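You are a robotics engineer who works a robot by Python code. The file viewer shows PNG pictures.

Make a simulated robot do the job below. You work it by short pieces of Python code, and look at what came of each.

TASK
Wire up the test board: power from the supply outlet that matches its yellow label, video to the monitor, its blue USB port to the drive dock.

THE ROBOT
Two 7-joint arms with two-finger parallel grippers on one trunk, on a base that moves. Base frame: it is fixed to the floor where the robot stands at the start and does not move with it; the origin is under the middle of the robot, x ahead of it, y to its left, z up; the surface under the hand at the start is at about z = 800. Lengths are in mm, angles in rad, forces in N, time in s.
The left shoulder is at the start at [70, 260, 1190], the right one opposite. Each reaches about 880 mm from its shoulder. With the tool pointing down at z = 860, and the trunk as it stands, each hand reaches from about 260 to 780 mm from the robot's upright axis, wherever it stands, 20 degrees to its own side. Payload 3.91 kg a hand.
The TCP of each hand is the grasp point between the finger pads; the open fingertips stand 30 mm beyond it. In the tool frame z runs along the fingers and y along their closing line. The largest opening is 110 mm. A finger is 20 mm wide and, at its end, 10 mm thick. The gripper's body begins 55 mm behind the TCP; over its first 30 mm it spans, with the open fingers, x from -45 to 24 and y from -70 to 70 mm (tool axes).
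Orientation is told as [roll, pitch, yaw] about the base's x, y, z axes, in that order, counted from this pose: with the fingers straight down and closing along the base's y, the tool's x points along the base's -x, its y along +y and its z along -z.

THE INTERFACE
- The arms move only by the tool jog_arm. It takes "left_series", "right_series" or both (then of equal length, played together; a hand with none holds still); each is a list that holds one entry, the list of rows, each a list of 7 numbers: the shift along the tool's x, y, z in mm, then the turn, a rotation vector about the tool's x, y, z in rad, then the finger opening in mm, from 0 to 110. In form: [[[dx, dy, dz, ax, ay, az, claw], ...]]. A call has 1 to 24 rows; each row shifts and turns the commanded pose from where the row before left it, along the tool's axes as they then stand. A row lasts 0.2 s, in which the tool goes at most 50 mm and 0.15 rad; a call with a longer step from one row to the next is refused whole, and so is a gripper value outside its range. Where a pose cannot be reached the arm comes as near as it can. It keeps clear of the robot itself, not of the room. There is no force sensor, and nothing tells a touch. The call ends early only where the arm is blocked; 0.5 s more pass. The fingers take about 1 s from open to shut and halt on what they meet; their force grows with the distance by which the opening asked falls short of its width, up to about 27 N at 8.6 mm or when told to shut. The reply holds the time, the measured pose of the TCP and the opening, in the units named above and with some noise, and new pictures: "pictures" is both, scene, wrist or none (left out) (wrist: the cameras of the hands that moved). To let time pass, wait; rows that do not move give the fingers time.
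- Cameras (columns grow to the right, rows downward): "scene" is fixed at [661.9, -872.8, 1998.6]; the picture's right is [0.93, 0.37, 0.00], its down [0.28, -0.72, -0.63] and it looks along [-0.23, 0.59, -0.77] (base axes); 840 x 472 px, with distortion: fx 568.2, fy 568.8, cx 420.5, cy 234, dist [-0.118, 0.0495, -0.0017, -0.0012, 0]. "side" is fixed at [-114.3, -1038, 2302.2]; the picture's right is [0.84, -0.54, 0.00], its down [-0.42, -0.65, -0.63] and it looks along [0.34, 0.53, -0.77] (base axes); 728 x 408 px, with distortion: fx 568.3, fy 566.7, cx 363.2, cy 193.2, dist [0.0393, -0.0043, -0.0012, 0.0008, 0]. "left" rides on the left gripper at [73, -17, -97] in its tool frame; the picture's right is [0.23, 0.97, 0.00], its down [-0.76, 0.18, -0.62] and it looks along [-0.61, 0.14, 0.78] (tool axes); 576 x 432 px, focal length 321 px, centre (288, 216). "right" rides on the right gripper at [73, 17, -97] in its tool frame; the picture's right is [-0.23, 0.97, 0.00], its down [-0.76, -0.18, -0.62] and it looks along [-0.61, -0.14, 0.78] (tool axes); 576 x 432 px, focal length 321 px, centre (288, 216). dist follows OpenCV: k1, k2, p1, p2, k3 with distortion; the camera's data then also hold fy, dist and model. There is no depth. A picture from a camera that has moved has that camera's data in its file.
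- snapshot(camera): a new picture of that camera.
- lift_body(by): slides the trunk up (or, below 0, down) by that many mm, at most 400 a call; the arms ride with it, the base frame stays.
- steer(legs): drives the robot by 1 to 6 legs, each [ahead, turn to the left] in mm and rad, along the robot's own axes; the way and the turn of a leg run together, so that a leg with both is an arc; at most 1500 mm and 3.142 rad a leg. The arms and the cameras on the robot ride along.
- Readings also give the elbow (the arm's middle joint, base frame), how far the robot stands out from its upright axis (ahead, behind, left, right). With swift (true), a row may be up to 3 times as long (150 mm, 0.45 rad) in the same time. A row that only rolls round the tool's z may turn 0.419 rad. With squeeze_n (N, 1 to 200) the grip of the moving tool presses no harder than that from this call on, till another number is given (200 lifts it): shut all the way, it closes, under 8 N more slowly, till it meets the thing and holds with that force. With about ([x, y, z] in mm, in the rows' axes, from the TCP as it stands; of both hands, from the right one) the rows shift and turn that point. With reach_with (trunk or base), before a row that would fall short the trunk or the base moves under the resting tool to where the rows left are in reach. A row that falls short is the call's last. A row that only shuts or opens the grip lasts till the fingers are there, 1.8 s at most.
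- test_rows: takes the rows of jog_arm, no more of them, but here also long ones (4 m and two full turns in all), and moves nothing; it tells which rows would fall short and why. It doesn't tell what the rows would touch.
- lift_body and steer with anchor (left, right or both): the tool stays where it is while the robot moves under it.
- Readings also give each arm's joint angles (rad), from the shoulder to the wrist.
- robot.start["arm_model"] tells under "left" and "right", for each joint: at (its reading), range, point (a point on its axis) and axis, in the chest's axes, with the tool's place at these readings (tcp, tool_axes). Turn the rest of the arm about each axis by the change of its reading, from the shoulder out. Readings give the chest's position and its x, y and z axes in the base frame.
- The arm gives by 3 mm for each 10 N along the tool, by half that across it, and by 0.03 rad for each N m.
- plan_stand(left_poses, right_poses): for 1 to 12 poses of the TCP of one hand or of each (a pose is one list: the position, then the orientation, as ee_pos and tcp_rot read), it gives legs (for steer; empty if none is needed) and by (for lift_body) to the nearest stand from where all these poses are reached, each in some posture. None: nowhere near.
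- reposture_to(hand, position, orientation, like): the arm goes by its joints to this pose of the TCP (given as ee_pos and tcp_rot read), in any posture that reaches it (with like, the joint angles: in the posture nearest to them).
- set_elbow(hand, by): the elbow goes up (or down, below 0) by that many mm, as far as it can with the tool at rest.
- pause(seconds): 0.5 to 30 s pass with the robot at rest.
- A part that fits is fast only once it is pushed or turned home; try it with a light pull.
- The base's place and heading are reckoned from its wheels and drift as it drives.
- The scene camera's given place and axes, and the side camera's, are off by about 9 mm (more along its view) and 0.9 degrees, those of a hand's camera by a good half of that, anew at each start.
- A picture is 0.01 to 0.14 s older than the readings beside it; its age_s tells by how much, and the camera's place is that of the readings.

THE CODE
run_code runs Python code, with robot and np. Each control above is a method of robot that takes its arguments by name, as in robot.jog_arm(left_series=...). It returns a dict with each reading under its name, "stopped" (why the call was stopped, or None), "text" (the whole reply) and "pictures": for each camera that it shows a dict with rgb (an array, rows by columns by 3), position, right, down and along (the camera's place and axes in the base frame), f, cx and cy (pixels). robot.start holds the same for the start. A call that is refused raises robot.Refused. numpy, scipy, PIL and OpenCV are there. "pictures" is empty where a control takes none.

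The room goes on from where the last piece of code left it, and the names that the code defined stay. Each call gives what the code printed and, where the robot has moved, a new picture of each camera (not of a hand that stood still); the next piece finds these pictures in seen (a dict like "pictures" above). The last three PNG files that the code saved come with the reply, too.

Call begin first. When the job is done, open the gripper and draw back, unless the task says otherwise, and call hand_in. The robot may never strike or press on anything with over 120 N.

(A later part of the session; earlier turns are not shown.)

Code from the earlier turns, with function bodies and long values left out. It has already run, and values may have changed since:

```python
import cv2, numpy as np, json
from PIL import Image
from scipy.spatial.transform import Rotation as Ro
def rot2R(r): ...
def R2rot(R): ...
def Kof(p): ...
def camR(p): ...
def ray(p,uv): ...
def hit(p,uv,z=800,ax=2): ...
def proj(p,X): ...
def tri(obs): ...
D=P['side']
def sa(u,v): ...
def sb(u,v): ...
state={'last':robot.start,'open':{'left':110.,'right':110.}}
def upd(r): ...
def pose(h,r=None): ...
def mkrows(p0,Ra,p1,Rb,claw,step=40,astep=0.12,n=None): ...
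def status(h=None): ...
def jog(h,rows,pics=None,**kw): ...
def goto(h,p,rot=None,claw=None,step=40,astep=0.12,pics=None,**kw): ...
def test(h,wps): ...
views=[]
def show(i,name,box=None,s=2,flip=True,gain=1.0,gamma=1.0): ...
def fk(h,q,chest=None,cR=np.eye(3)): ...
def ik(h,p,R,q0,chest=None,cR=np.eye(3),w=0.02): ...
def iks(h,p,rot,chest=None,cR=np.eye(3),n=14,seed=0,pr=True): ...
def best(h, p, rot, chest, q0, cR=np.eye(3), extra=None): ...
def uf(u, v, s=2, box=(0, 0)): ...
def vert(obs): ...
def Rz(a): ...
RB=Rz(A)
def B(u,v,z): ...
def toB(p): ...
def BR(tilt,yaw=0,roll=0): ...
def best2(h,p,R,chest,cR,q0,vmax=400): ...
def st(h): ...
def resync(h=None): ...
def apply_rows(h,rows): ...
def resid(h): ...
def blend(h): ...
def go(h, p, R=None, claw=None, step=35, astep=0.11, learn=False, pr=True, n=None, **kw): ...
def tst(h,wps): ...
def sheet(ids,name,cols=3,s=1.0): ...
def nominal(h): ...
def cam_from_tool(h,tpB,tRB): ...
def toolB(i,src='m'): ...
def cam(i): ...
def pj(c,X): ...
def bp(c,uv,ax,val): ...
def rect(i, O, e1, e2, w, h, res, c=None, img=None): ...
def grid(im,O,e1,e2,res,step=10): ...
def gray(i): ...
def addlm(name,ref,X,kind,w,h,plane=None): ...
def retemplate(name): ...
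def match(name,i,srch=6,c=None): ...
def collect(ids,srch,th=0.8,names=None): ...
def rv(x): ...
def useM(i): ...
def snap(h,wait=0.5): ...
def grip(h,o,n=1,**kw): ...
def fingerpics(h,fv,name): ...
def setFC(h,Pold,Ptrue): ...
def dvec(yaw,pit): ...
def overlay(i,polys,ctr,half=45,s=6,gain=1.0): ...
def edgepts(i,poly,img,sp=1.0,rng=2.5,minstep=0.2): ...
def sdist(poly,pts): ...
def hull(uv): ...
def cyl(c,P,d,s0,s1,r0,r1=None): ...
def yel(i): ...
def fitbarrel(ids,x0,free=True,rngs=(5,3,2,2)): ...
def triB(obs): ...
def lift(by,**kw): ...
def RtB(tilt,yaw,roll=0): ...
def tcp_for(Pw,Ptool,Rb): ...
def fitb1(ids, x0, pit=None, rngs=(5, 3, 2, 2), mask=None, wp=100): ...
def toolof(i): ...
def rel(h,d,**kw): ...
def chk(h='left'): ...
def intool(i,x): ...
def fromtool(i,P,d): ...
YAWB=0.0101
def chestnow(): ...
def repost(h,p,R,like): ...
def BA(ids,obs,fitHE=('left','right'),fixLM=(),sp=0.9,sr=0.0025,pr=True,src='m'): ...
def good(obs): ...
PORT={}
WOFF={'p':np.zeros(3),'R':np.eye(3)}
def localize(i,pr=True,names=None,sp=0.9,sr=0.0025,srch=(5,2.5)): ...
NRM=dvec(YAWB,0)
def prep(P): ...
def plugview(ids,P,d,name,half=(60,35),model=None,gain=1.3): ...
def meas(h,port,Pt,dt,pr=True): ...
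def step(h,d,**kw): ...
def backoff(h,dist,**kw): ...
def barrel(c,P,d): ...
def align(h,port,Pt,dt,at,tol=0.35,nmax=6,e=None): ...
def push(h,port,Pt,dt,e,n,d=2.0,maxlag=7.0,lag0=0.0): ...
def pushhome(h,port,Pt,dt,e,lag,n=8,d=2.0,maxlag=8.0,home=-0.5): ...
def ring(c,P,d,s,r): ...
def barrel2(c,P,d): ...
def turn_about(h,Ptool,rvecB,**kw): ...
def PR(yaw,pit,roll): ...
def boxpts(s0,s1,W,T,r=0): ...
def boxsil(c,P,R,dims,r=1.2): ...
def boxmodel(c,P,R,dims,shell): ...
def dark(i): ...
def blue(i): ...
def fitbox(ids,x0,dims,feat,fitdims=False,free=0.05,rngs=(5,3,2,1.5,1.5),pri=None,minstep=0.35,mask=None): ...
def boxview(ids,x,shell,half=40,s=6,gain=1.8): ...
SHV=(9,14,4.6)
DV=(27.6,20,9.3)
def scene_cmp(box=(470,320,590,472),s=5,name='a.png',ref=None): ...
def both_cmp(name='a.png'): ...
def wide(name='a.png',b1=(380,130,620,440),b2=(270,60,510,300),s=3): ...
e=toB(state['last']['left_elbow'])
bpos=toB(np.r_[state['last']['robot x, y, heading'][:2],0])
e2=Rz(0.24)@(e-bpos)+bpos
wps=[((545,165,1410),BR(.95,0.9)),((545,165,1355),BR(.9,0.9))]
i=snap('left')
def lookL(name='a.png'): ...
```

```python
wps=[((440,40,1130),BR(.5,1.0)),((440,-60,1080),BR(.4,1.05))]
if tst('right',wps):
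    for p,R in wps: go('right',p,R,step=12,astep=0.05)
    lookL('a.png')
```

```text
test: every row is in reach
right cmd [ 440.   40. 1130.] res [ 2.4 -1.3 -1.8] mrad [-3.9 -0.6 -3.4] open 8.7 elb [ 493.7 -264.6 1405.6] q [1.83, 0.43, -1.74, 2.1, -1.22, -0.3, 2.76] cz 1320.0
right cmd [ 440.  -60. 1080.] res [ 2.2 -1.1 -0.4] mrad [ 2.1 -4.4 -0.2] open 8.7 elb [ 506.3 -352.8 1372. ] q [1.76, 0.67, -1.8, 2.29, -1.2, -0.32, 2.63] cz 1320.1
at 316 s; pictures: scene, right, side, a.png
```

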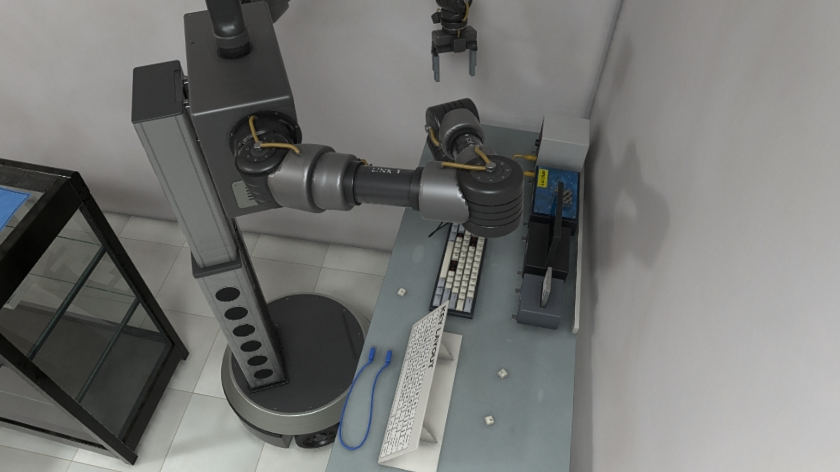

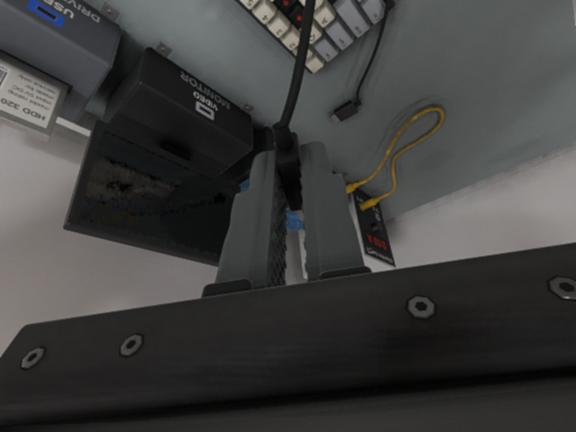

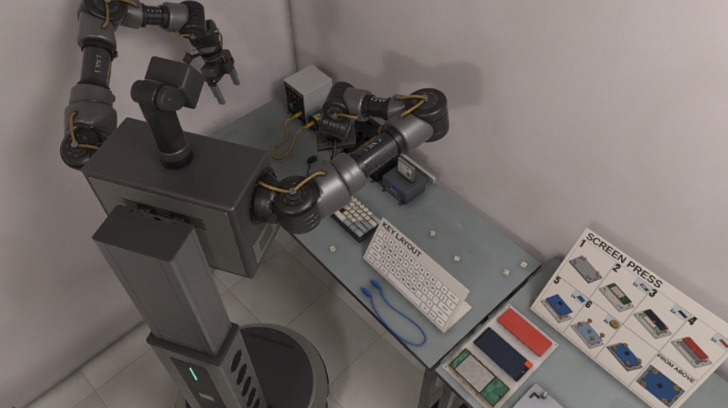

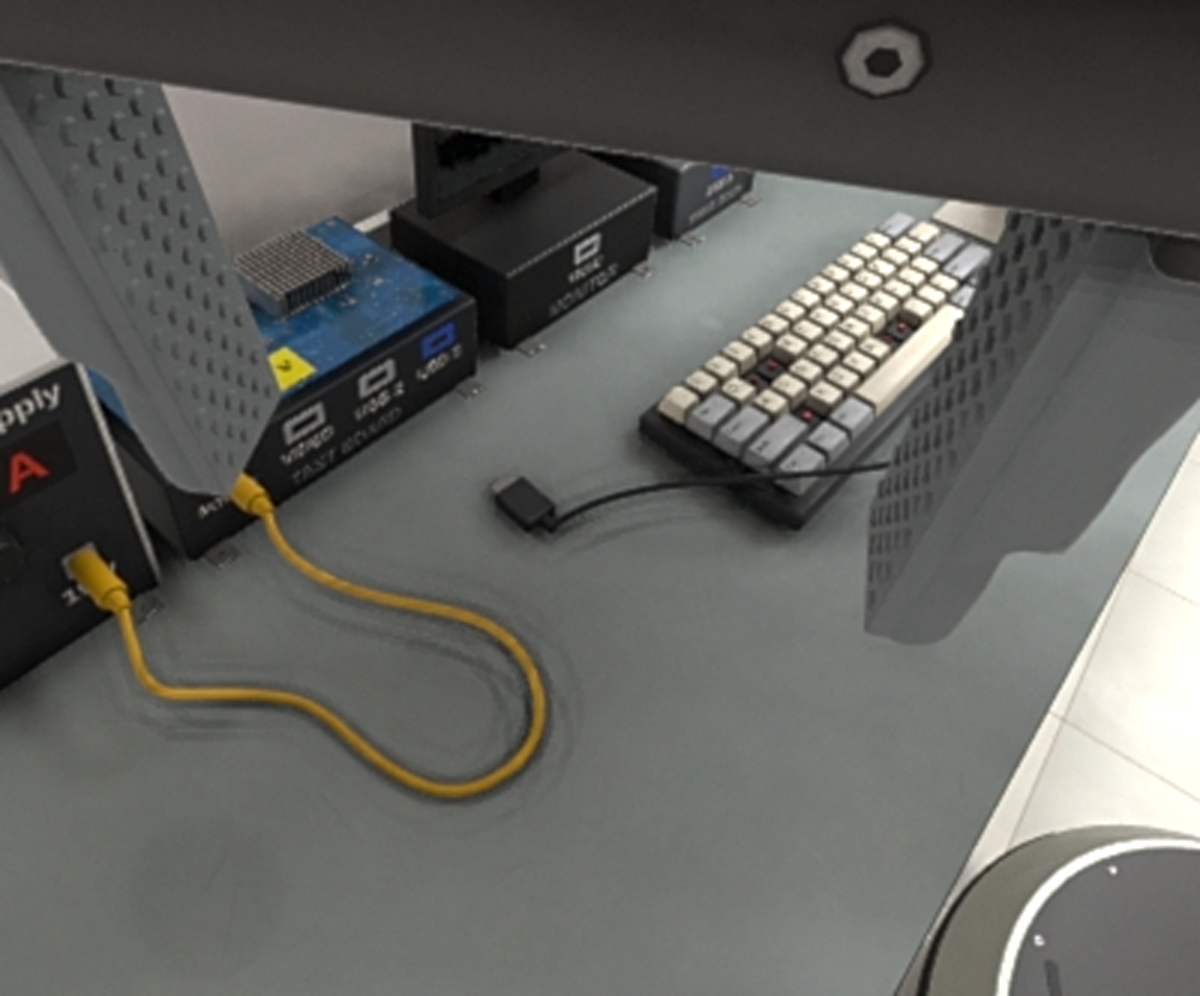

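```python
upd(robot.steer(legs=[[0,-0.40]],anchor='right'));print(state['last']['stopped'],state['last']['robot x, y, heading']);resync();st('left');st('right')
wps=[((490,210,1020),BR(0.15,-0.6)),((505,200,910),BR(0.3,0.0))]
if tst('left',wps):
    for p,R in wps: go('left',p,R,claw=110,learn=True)
    v0=snap('left');localize(v0,srch=(12,5,2.5),sp=8,sr=0.02);show(v0,'a.png')
```

```text
None [-38.0, -143.6, 0.288]
left B [ 500.7  144.9 1120.3] rpy [-0.002, -0.198, -1.472] open 89.7 elbowB [ 281.7  294.6 1471.1] q [2.06, 0.41, -2.34, 1.56, -0.81, 0.54, 1.18] chestz 1321.7 t 320.1
right B [ 441.4  -69.  1079.3] rpy [-0.006, -0.403, 1.034] open 8.7 elbowB [ 414.5 -387.4 1366.3] q [1.7, 0.2, -1.74, 1.85, -1.1, -0.19, 2.29] chestz 1321.7 t 320.1
test: every row is in reach
left cmd [ 490.  210. 1020.] res [-0.  -0.4 -0.5] mrad [ 0.8 -0.6  5.1] open 109.7 elb [ 279.4  353.5 1376.2] q [1.79, 0.58, -2.15, 1.59, -0.97, 0.13, 1.87] cz 1322.2
left cmd [505. 200. 910.] res [-2.7 -0.9 -1.2] mrad [1.9 4.  2.6] open 109.7 elb [ 290.4  343.9 1292. ] q [1.53, 0.55, -2.11, 1.53, -0.82, -0.24, 2.42] cz 1319.3
 loc 112 left ['pv', 'pu2', 'pu3', 'tVI', 'tU2', 'tU3', 'tTE', 'tBO', 'lL', 'lR'] maxerr 0.07 d [-0.3  2.1  0.3] [0.8 0.4 5.7]
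at 324 s; pictures: scene, right, left, side, a.png
```

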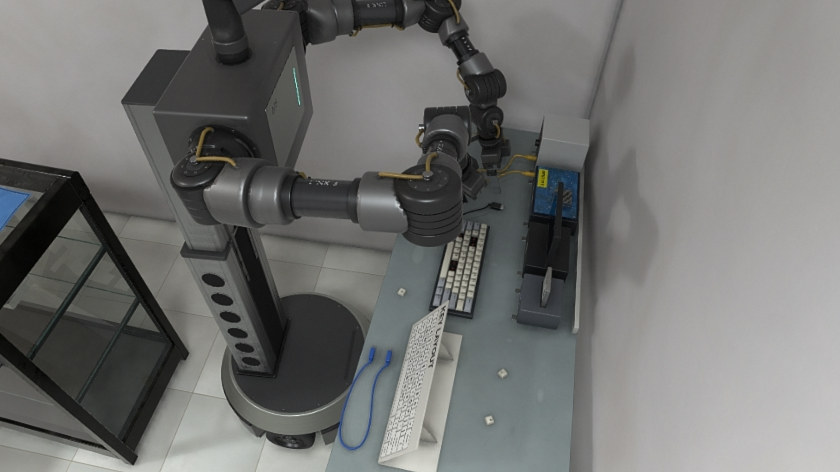

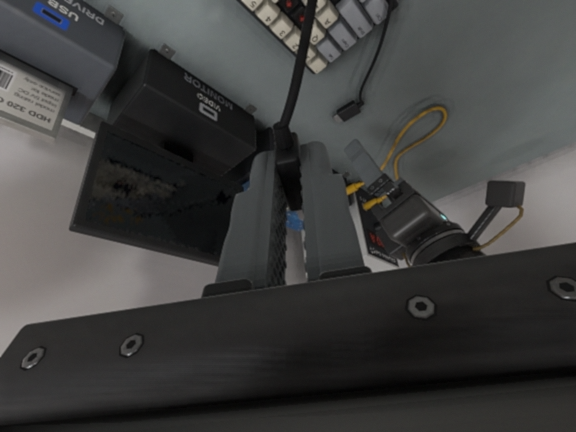

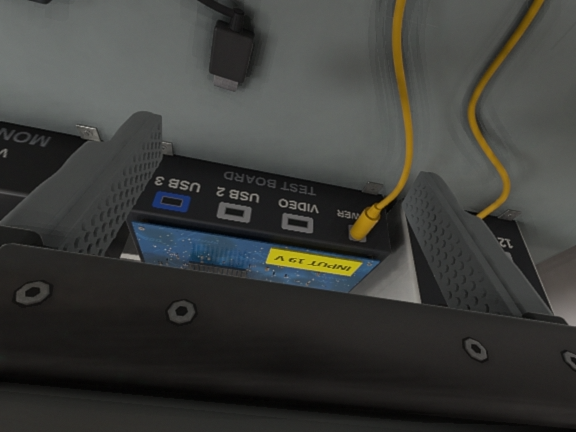

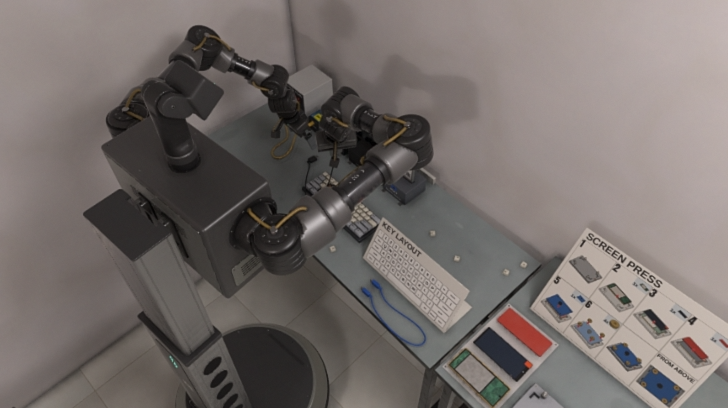

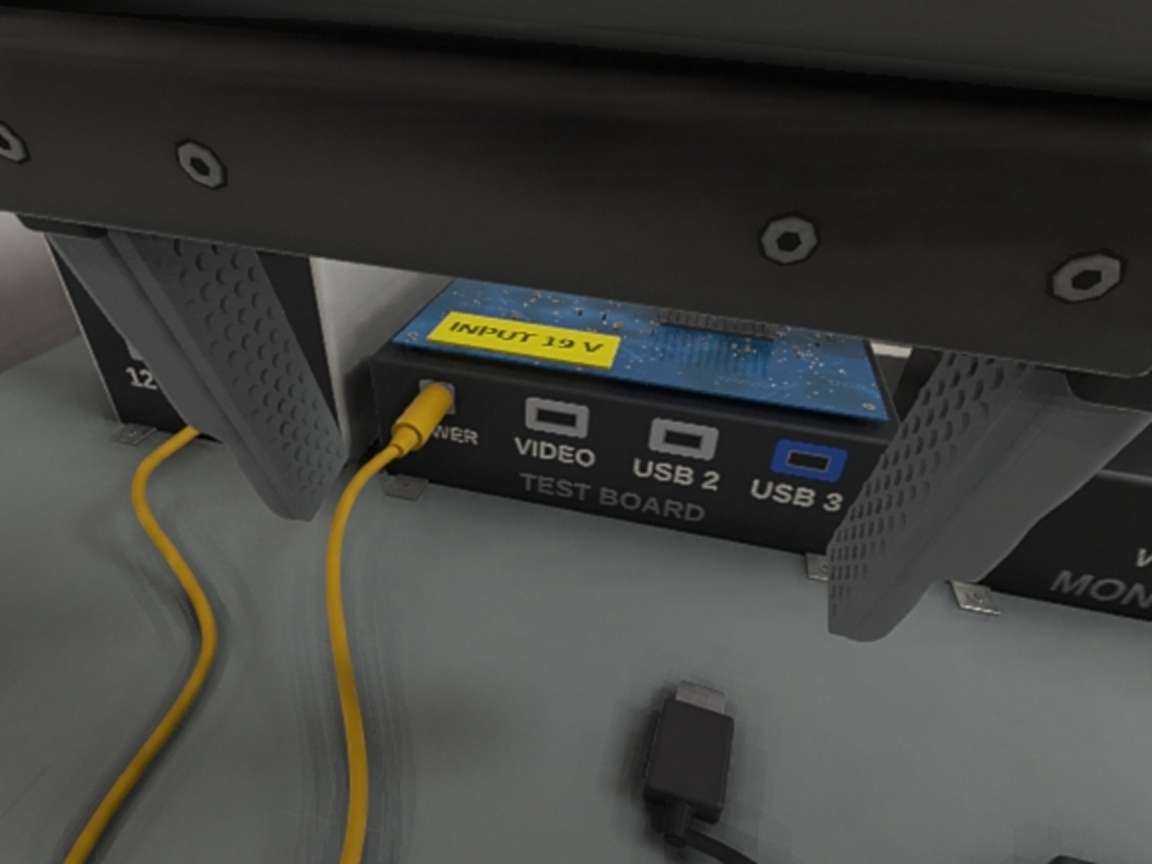

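```python
def reg(ids):
    P0=[];P1=[];yw=[]
    for i in ids:
        p0,R0_=toolB(i,'m');p1,R1_=toolof(i);P0.append(p0);P1.append(p1);yw.append(Ro.from_matrix(R1_@R0_.T).as_rotvec()[2])
    R=Rz(np.mean(yw));WOFF['R']=R;WOFF['p']=np.mean(P1,0)-R@np.mean(P0,0);WOFF['p'][2]=0
    print('WOFF yaw %.4f'%np.mean(yw),'shift at hand',R@np.mean(P0,0)+WOFF['p']-np.mean(P0,0),np.array(yw)*1000)
def useM(i):
    tp,tR=toolB(i,'m');views[i]['cam']=cam_from_tool(views[i]['hand'],WOFF['R']@tp+WOFF['p'],WOFF['R']@tR)
def gom(h,p,R=None,**kw):
    # pose given in the map's frame
    p=WOFF['R'].T@(np.array(p,float)-WOFF['p']);R=None if R is None else RB@WOFF['R'].T@RB.T@R
    return go(h,p,R,**kw)
vs=[v0]
for p,R in [((515,175,885),BR(0.25,-0.75)),((495,172,880),BR(0.3,0.05))]:
    if tst('left',[(p,R)]):
        go('left',p,R,learn=True);vs.append(snap('left'));localize(vs[-1],srch=(8,4,2.5),sp=4,sr=0.01)
reg(vs)
c=bp(cam(v0),uf(700,712),2,809);print(c)
with np.printoptions(precision=3):
    x2,e,n=fitbox(vs,[c[0],c[1],804.7,0.05,0,0],DV,dark,False,0.1,rngs=(6,4,3,2,1.5,1.5));print(x2[:9],e,n)
Image.fromarray(boxview(vs,x2,SHV,48,6)).save('a.png')
```

```text
test: every row is in reach
left cmd [515. 175. 885.] res [-0.9 -1.7  0.7] mrad [-0.6 -4.9 -4.3] open 109.7 elb [ 297.   319.9 1283. ] q [1.5, 0.48, -2.18, 1.35, -0.68, 0.06, 1.63] cz 1322.0
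 loc 113 left ['pu2', 'pu3', 'tU2', 'tU3', 'tM1'] maxerr 0.02 d [-1.5  3.   0.8] [-1.2 -0.8  7.1]
test: every row is in reach
left cmd [495. 172. 880.] res [0.8 2.  1.8] mrad [ 4.9 -1.8  1.5] open 109.7 elb [ 293.9  328.  1261.1] q [1.43, 0.51, -2.03, 1.51, -0.86, -0.34, 2.47] cz 1320.6
 loc 114 left ['pv', 'pu2', 'pu3', 'tVI', 'tU2', 'tU3', 'tTE', 'tBO'] maxerr 0.02 d [-2.3  1.7 -0.1] [-0.6  1.3  4.6]
WOFF yaw 0.0058 shift at hand [-1.4  2.3  0. ] [5.7 7.1 4.6]
[525.1 160.5 809. ]
[527.399 160.451 804.303  -0.09   -0.026   0.002  27.597  20.004   9.3  ] 0.07947187683530643 [90, 92, 87]
at 329 s; pictures: scene, left, side, a.png
```

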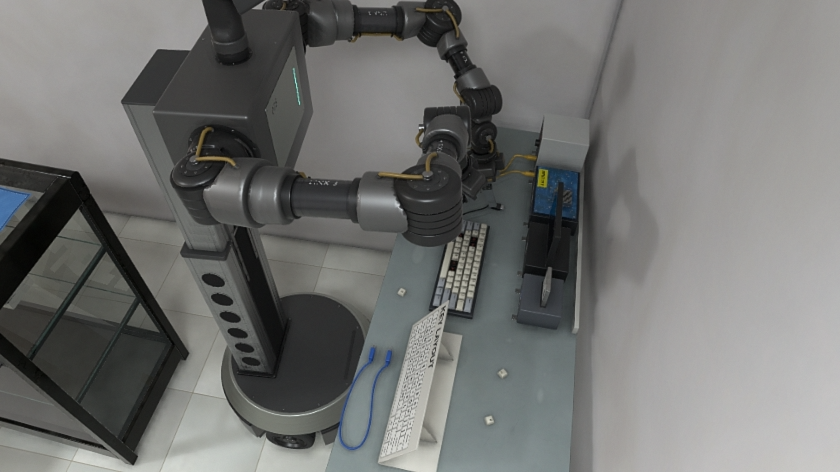

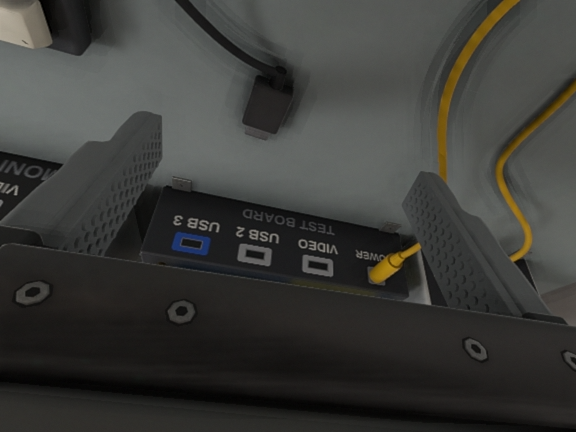

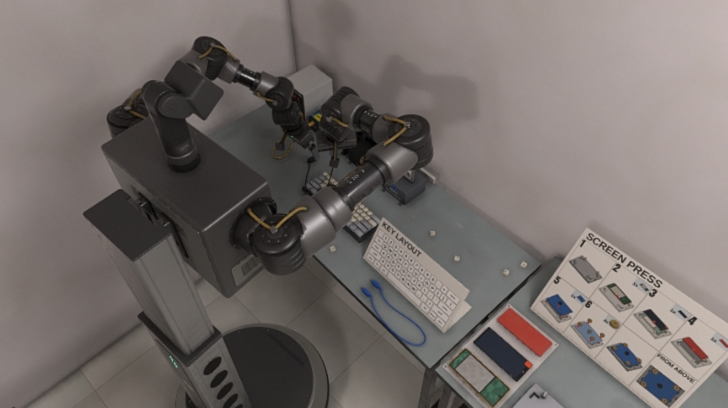

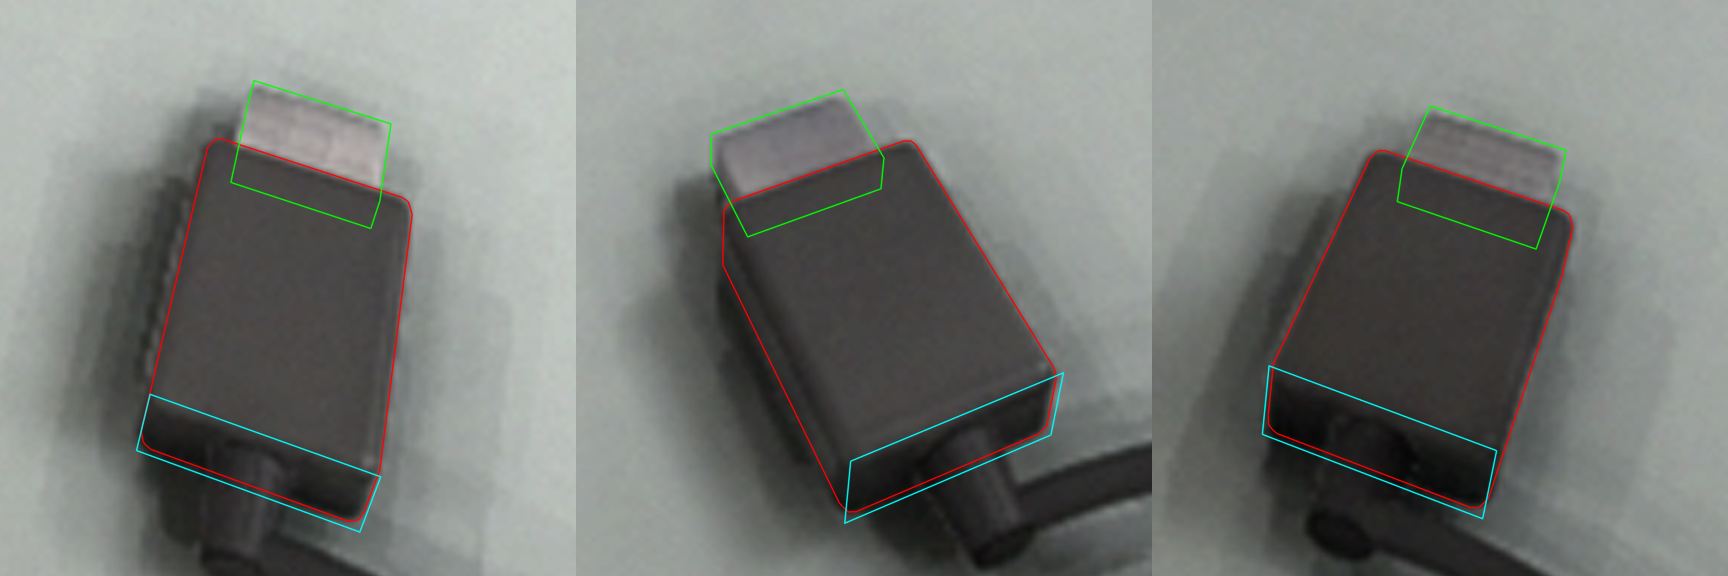

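```python
def boxchk(h,x0,dims,feat,zg,back=15,loc=True,pri=(1,30,30)):
    i=snap(h)
    if loc: localize(i,pr=False)
    x,e,n=fitbox([i],x0,dims,feat,pri=pri,rngs=(4,3,2,1.5));tp,tR=toolof(i)
    d=x[:3]-back*PR(*x[3:6])[:,0]-(tp+tR@[0,0,zg])
    d0=x0[:3]-back*PR(*x0[3:6])[:,0]-(tp+tR@[0,0,zg])
    with np.printoptions(precision=2): print(np.round(x[:6],3).tolist(),n,'need',d,'by map',d0,'corner z %.1f'%(tp+tR@[10,0,30])[2])
    return i,x,d,d0
th=0.25;zg=30-(4.3-10*np.sin(th))/np.cos(th);RG=BR(th,x2[3])
TG=tcp_for(x2[:3]-15*PR(*x2[3:6])[:,0],(0,0,zg),RG);print(TG)
gom('left',TG+[0,0,30],RG,claw=36,step=15)
gom('left',TG+[0,0,6],RG,step=8)
i,x,d,d0=boxchk('left',x2,DV,dark,zg)
rel('left',d0+[0,0,0.6],step=4)
i,x,d,d0=boxchk('left',x2,DV,dark,zg)
Image.fromarray(boxview([i],x2[:9],SHV,70,6)).save('a.png')
```

```text
[505.5 162.4 831.9]
left cmd [506.8 160.1 861.9] res [-0.9  0.   0.8] mrad [ 0.1  1.  -0.6] open 35.5 elb [ 305.8  308.7 1247. ] q [1.41, 0.45, -2.05, 1.39, -0.82, -0.22, 2.29] cz 1320.7
left cmd [506.8 160.1 837.9] res [-0.8  0.2 -0.2] mrad [ 0.1  1.  -0.6] open 35.5 elb [ 302.8  301.4 1230.2] q [1.36, 0.43, -2.05, 1.32, -0.78, -0.22, 2.25] cz 1320.7
[527.052, 160.784, 804.835, -0.078, -0.027, 0.004] [73] need [ 0.34 -0.76 -5.69] by map [ 0.7  -0.93 -6.23] corner z 806.6
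left cmd [507.5 159.2 832.3] res [-2.2  1.1  0.2] mrad [-2.  -0.8 -0.1] open 35.5 elb [ 302.6  297.4 1230.4] q [1.35, 0.42, -2.08, 1.31, -0.76, -0.21, 2.26] cz 1321.1
no landmarks
[525.055, 160.749, 805.526, -0.068, -0.027, 0.014] [75] need [-0.8  -0.04  0.69] by map [ 1.56 -0.01 -0.55] corner z 801.0
at 334 s; pictures: scene, left, side, a.png
```

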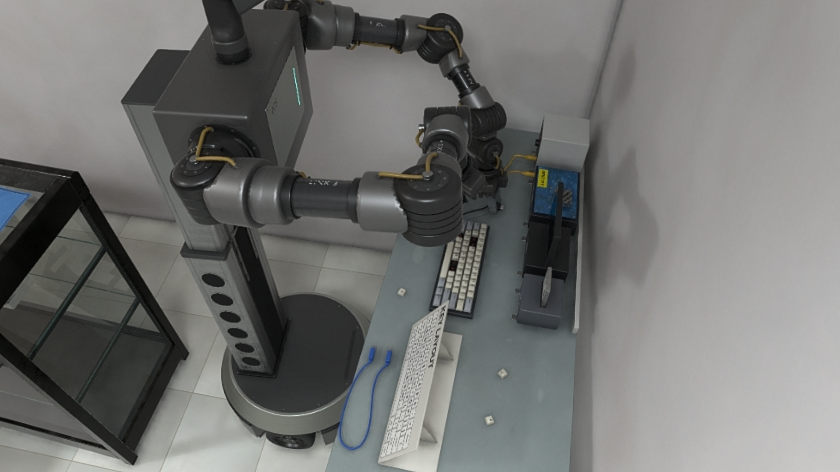

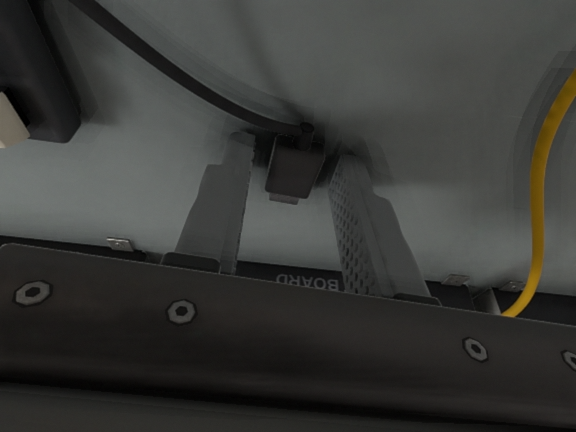

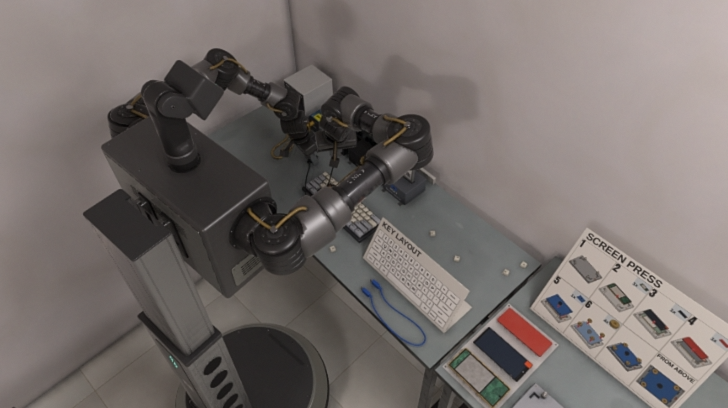

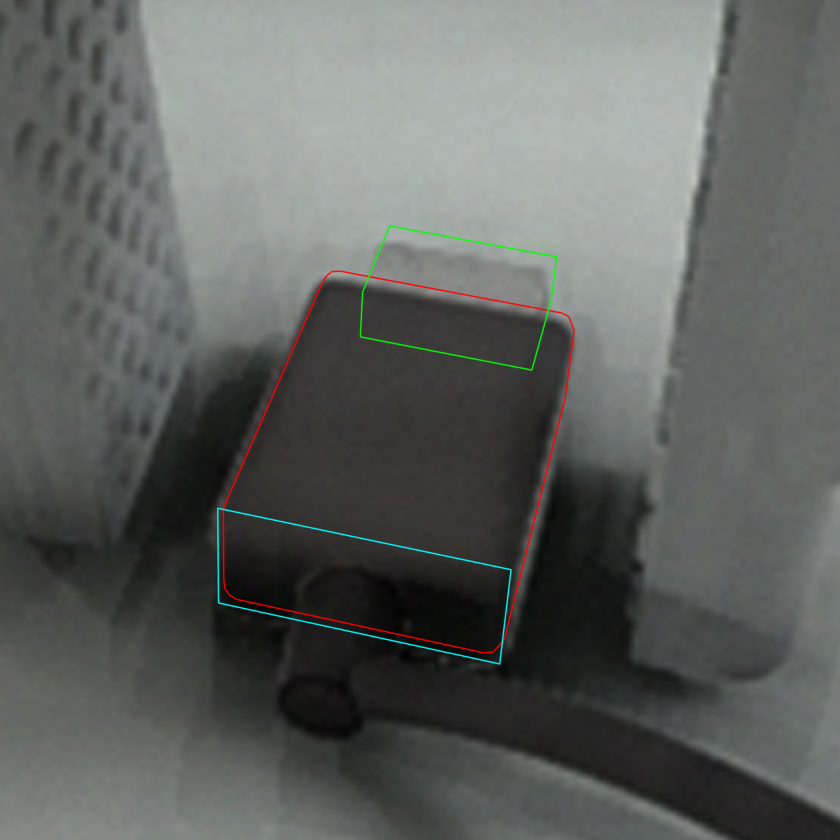

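```python
rel('left',[0.5,0,-0.6],step=4);iG=snap('left')
grip('left',0);g4=snap('left')
rel('left',[0,0,20],step=8)
# first guess of the plug in the tool frame
Pt=np.array([0,0,zg])+15*np.array([-np.cos(th),0,np.sin(th)]);Rt=RtB(th,0).T@PR(0,-0.02,0)
RI=BR(th+0.02,YAWB)
gom('left',tcp_for(PORT['pv']-35*NRM,Pt,RI),RI,step=12)
iL=snap('left');localize(iL)
wps=[((480,0,990),BR(.45,1.1)),((505,40,930),BR(.6,1.1))]
if tst('right',wps):
    for p,R in wps: go('right',p,R,step=14,astep=0.06)
iL=snap('left');localize(iL);iR=snap('right');localize(iR)
def held(i,Pt,Rt):
    tp,tR=toolof(i);R=tR@Rt;e=Ro.from_matrix(R).as_euler('xyz');return np.r_[tp+tR@Pt,e[2],-e[1],e[0]]
x=np.r_[held(iL,Pt,Rt),DV]
Image.fromarray(np.hstack([boxview([iL],x,SHV,60,7),boxview([iR],x,SHV,35,12)])).save('a.png')
```

```text
left cmd [508.  159.2 831.7] res [-2.5  1.1  0.7] mrad [-0.9  1.1  0.1] open 35.5 elb [ 302.6  297.4 1230.4] q [1.35, 0.42, -2.08, 1.31, -0.76, -0.21, 2.26] cz 1321.1
left opening 19.8
left cmd [508.  159.2 851.7] res [-0.5 -0.2  0.9] mrad [ 1.1  0.9 -0.4] open 19.8 elb [ 307.1  304.4 1240.3] q [1.39, 0.43, -2.05, 1.35, -0.8, -0.21, 2.28] cz 1321.1
left cmd [553.7 223.6 871.2] res [-0.  -0.7  1.2] mrad [ 1.9 -3.  -5.8] open 19.8 elb [ 302.2  306.8 1252.1] q [1.41, 0.45, -2.05, 1.14, -0.79, -0.08, 2.2] cz 1324.0
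 loc 119 left ['p12', 'pu2', 'pu3', 't12', 'tU2', 'tU3', 't12a'] maxerr 0.05 d [-0.3 -0.6 -1.2] [-1.9  0.9 -1.4]
test: every row is in reach
right cmd [480.   0. 990.] res [1.7 1.  0.2] mrad [-3.8 -3.1 -1.2] open 8.7 elb [ 411.5 -325.6 1294.1] q [1.5, 0.04, -1.81, 1.47, -0.91, -0.23, 1.96] cz 1324.0
right cmd [505.  40. 930.] res [ 1.3 -1.2 -0.9] mrad [ 2.2 -0.2  3.6] open 8.7 elb [ 396.8 -313.9 1235.7] q [1.37, -0.01, -1.88, 1.27, -0.63, -0.26, 1.76] cz 1317.8
 loc 120 left ['p12', 'pu2', 'pu3', 't12', 'tU2', 'tU3', 't12a'] maxerr 0.04 d [-0.   0.  -0.6] [-0.1  0.5 -1.1]
 loc 121 right ['pm', 'tMV', 'tM1'] maxerr 0.04 d [-0.1 -0.5  0.2] [ 0.8  0.1 -0.3]
at 344 s; pictures: scene, right, left, side, a.png
```

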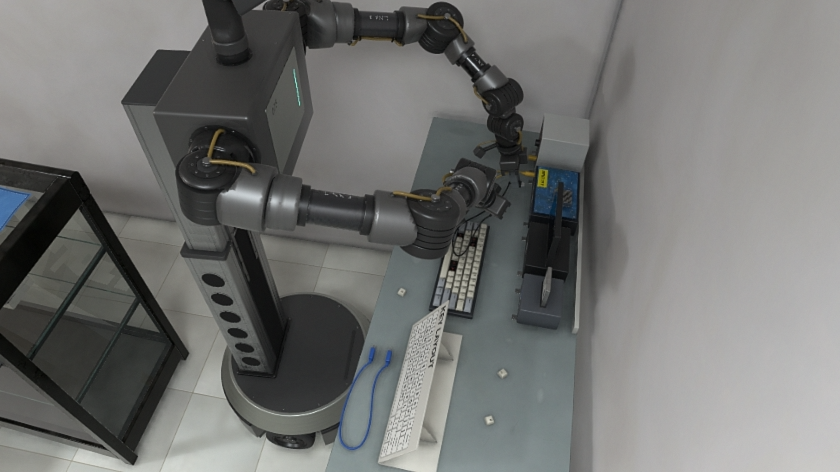

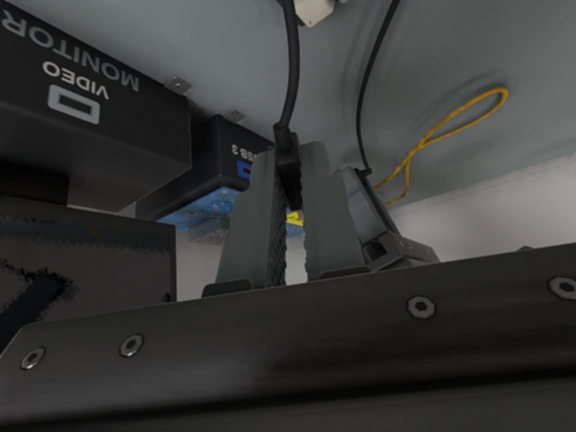

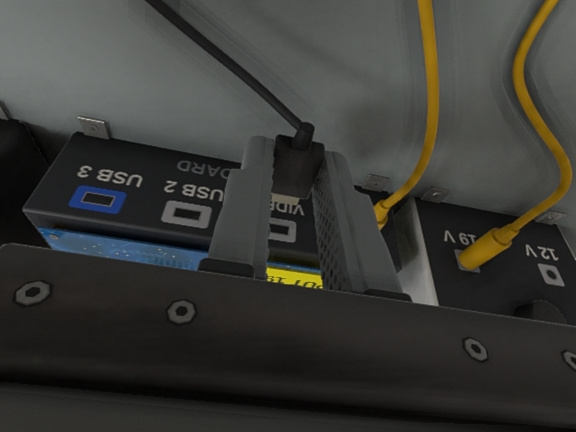

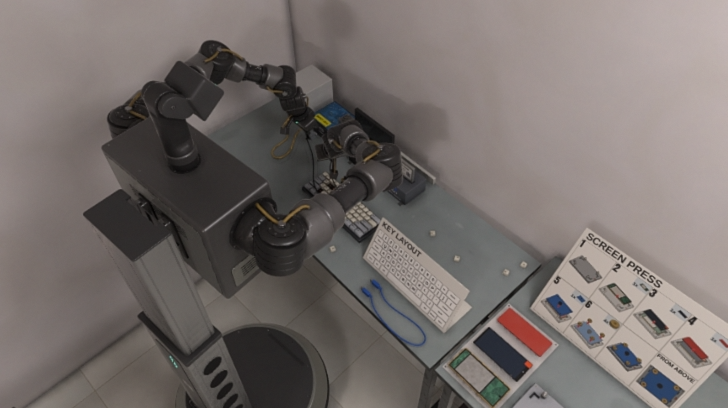

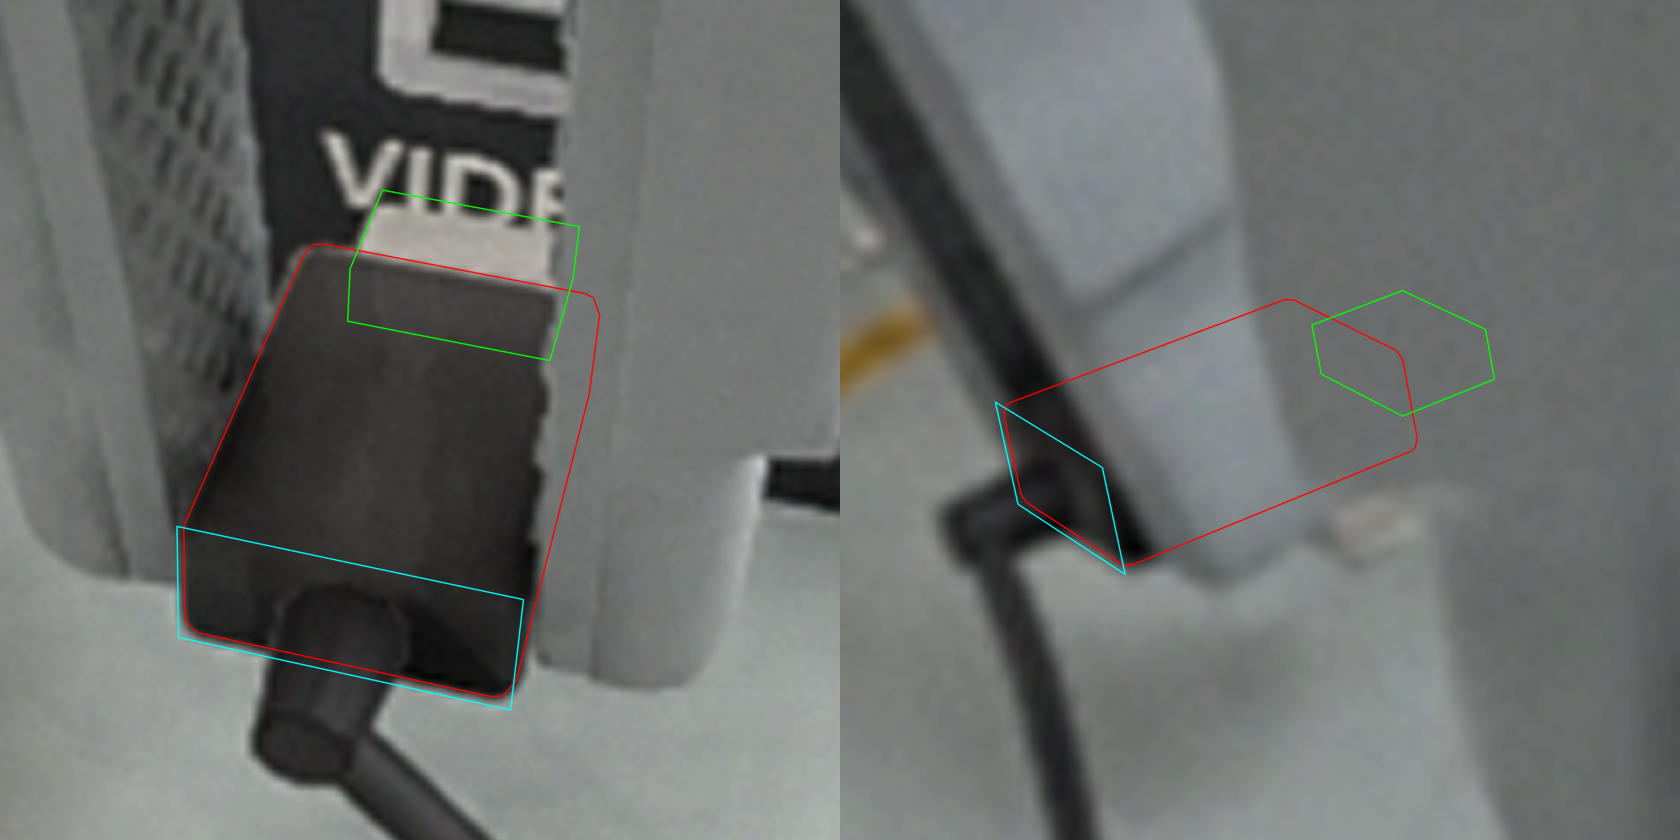

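```python
if tst('right',[((515,70,915),BR(.6,0.72))]):
    go('right',(515,70,915),BR(.6,0.72),step=14,astep=0.06)
iL=snap('left');localize(iL);iR=snap('right');localize(iR)
x=np.r_[held(iL,Pt,Rt),DV]
Image.fromarray(np.hstack([boxview([iL],x,SHV,60,7),boxview([iR],x,SHV,35,12)])).save('a.png')
```

```text
test: every row is in reach
right cmd [515.  70. 915.] res [0.9 0.3 0.1] mrad [ 2.4  4.8 -1.6] open 8.7 elb [ 375.4 -255.  1210.8] q [1.29, -0.16, -1.82, 1.09, -0.74, -0.49, 2.06] cz 1320.3
 loc 122 left ['p12', 'pu2', 'pu3', 't12', 'tU2', 'tU3', 't12a'] maxerr 0.05 d [ 0.1  0.  -0.6] [-0.1  0.5 -1. ]
 loc 123 right ['pv', 'pm', 'tMV', 'tM1', 'tM2'] maxerr 0.09 d [-1.1  0.   0.4] [-0.1  1.1 -1.7]
at 347 s; pictures: scene, right, side, a.png
```

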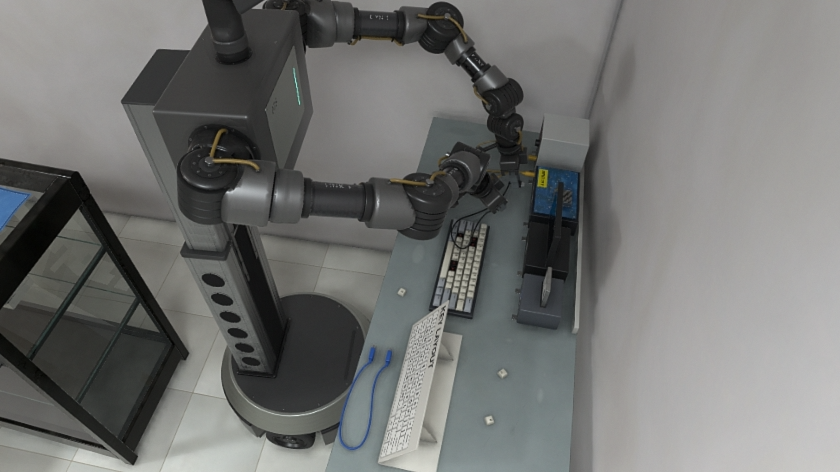

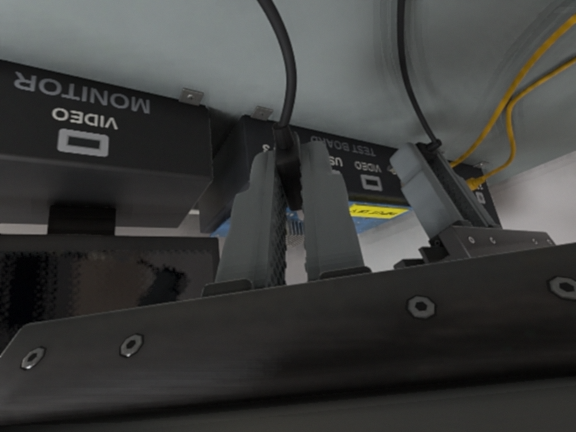

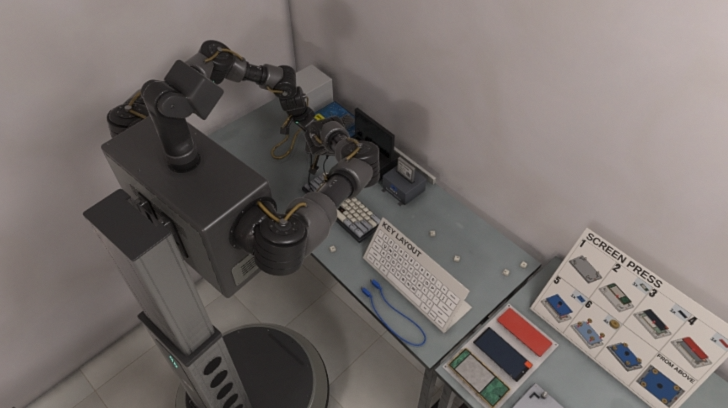

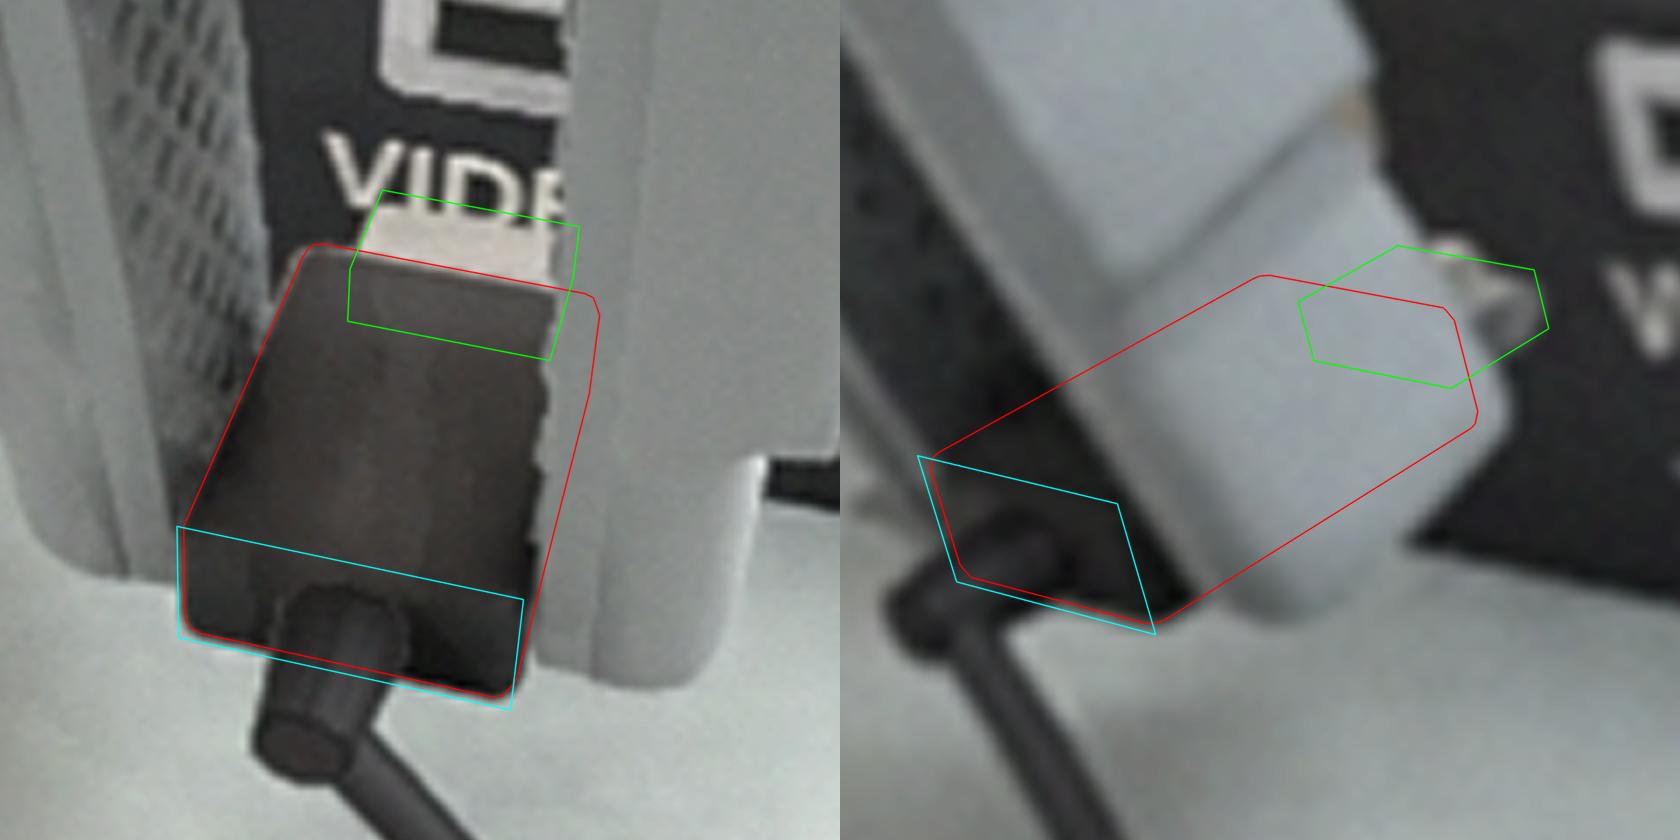

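```python
def adjust(Pt,Rt,d=(0,0,0),dpit=0,about=-27.6):
    c=Pt+Rt@np.array([about,0,0])+Rt@np.array(d,float);R2=Rt@rv([0,-dpit,0]);return c-R2@np.array([about,0,0]),R2
PtV,RtV=adjust(Pt,Rt,dpit=-0.014);dtV=RtV[:,0]
def square(h,i,Pt,Rt):
    # turn the hand about the plug's shoulder so that the plug lies along the port's axis
    tp,tR=toolof(i);err=Ro.from_matrix(Rz(YAWB)@(tR@Rt).T).as_rotvec();print('  turn mrad',err*1000)
    turn_about(h,Pt,err)
square('left',iL,PtV,RtV)
e=align('left','pv',PtV,dtV,-16,tol=0.8)
i=len(views)-1;print(held(i,PtV,RtV)[3:]*1000)
e=align('left','pv',PtV,dtV,-11.5,e=e,tol=0.3)
iL=len(views)-1;iR=snap('right');localize(iR)
x=np.r_[held(iL,PtV,RtV),DV]
Image.fromarray(np.hstack([boxview([iL],x,SHV,60,7),boxview([iR],x,SHV,35,12)])).save('a.png')
```

```text
turn mrad [ -1.8 -11.5   6.7]
  shoulder-port [-35.54  -0.6   -0.3 ] yaw 0.003 pit -0.004 nLM 7 meas-cmd [-0.18 -0.37 -1.04]
  shoulder-port [-17.39   0.64  -0.3 ] yaw 0.002 pit -0.004 nLM 4 meas-cmd [-1.57 -0.42  0.56]
  shoulder-port [-15.82  -1.1    0.39] yaw 0.001 pit -0.004 nLM 4 meas-cmd [-1.24 -2.53 -0.65]
  shoulder-port [-15.93   0.5    0.05] yaw 0.002 pit -0.004 nLM 4 meas-cmd [-1.87 -0.54  0.03]
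[11.9 -3.8 -4. ]
  shoulder-port [-11.59   0.46  -0.34] yaw 0.001 pit -0.004 nLM 4 meas-cmd [-0.74  0.44 -0.22]
  shoulder-port [-11.43   0.65   0.39] yaw 0.001 pit -0.004 nLM 4 meas-cmd [-0.68  0.33  0.84]
  shoulder-port [-12.02  -0.41   0.07] yaw 0.002 pit -0.004 nLM 4 meas-cmd [-1.44 -0.4   0.91]
  shoulder-port [-11.88  -0.28  -0.27] yaw 0.002 pit -0.004 nLM 4 meas-cmd [-1.67 -0.51  0.56]
 loc 132 right ['pm', 'tMV', 'tM1', 'tM2'] maxerr 0.10 d [-1.  -0.1  0.5] [-1.   0.7 -1.4]
at 357 s; pictures: scene, left, side, a.png
```

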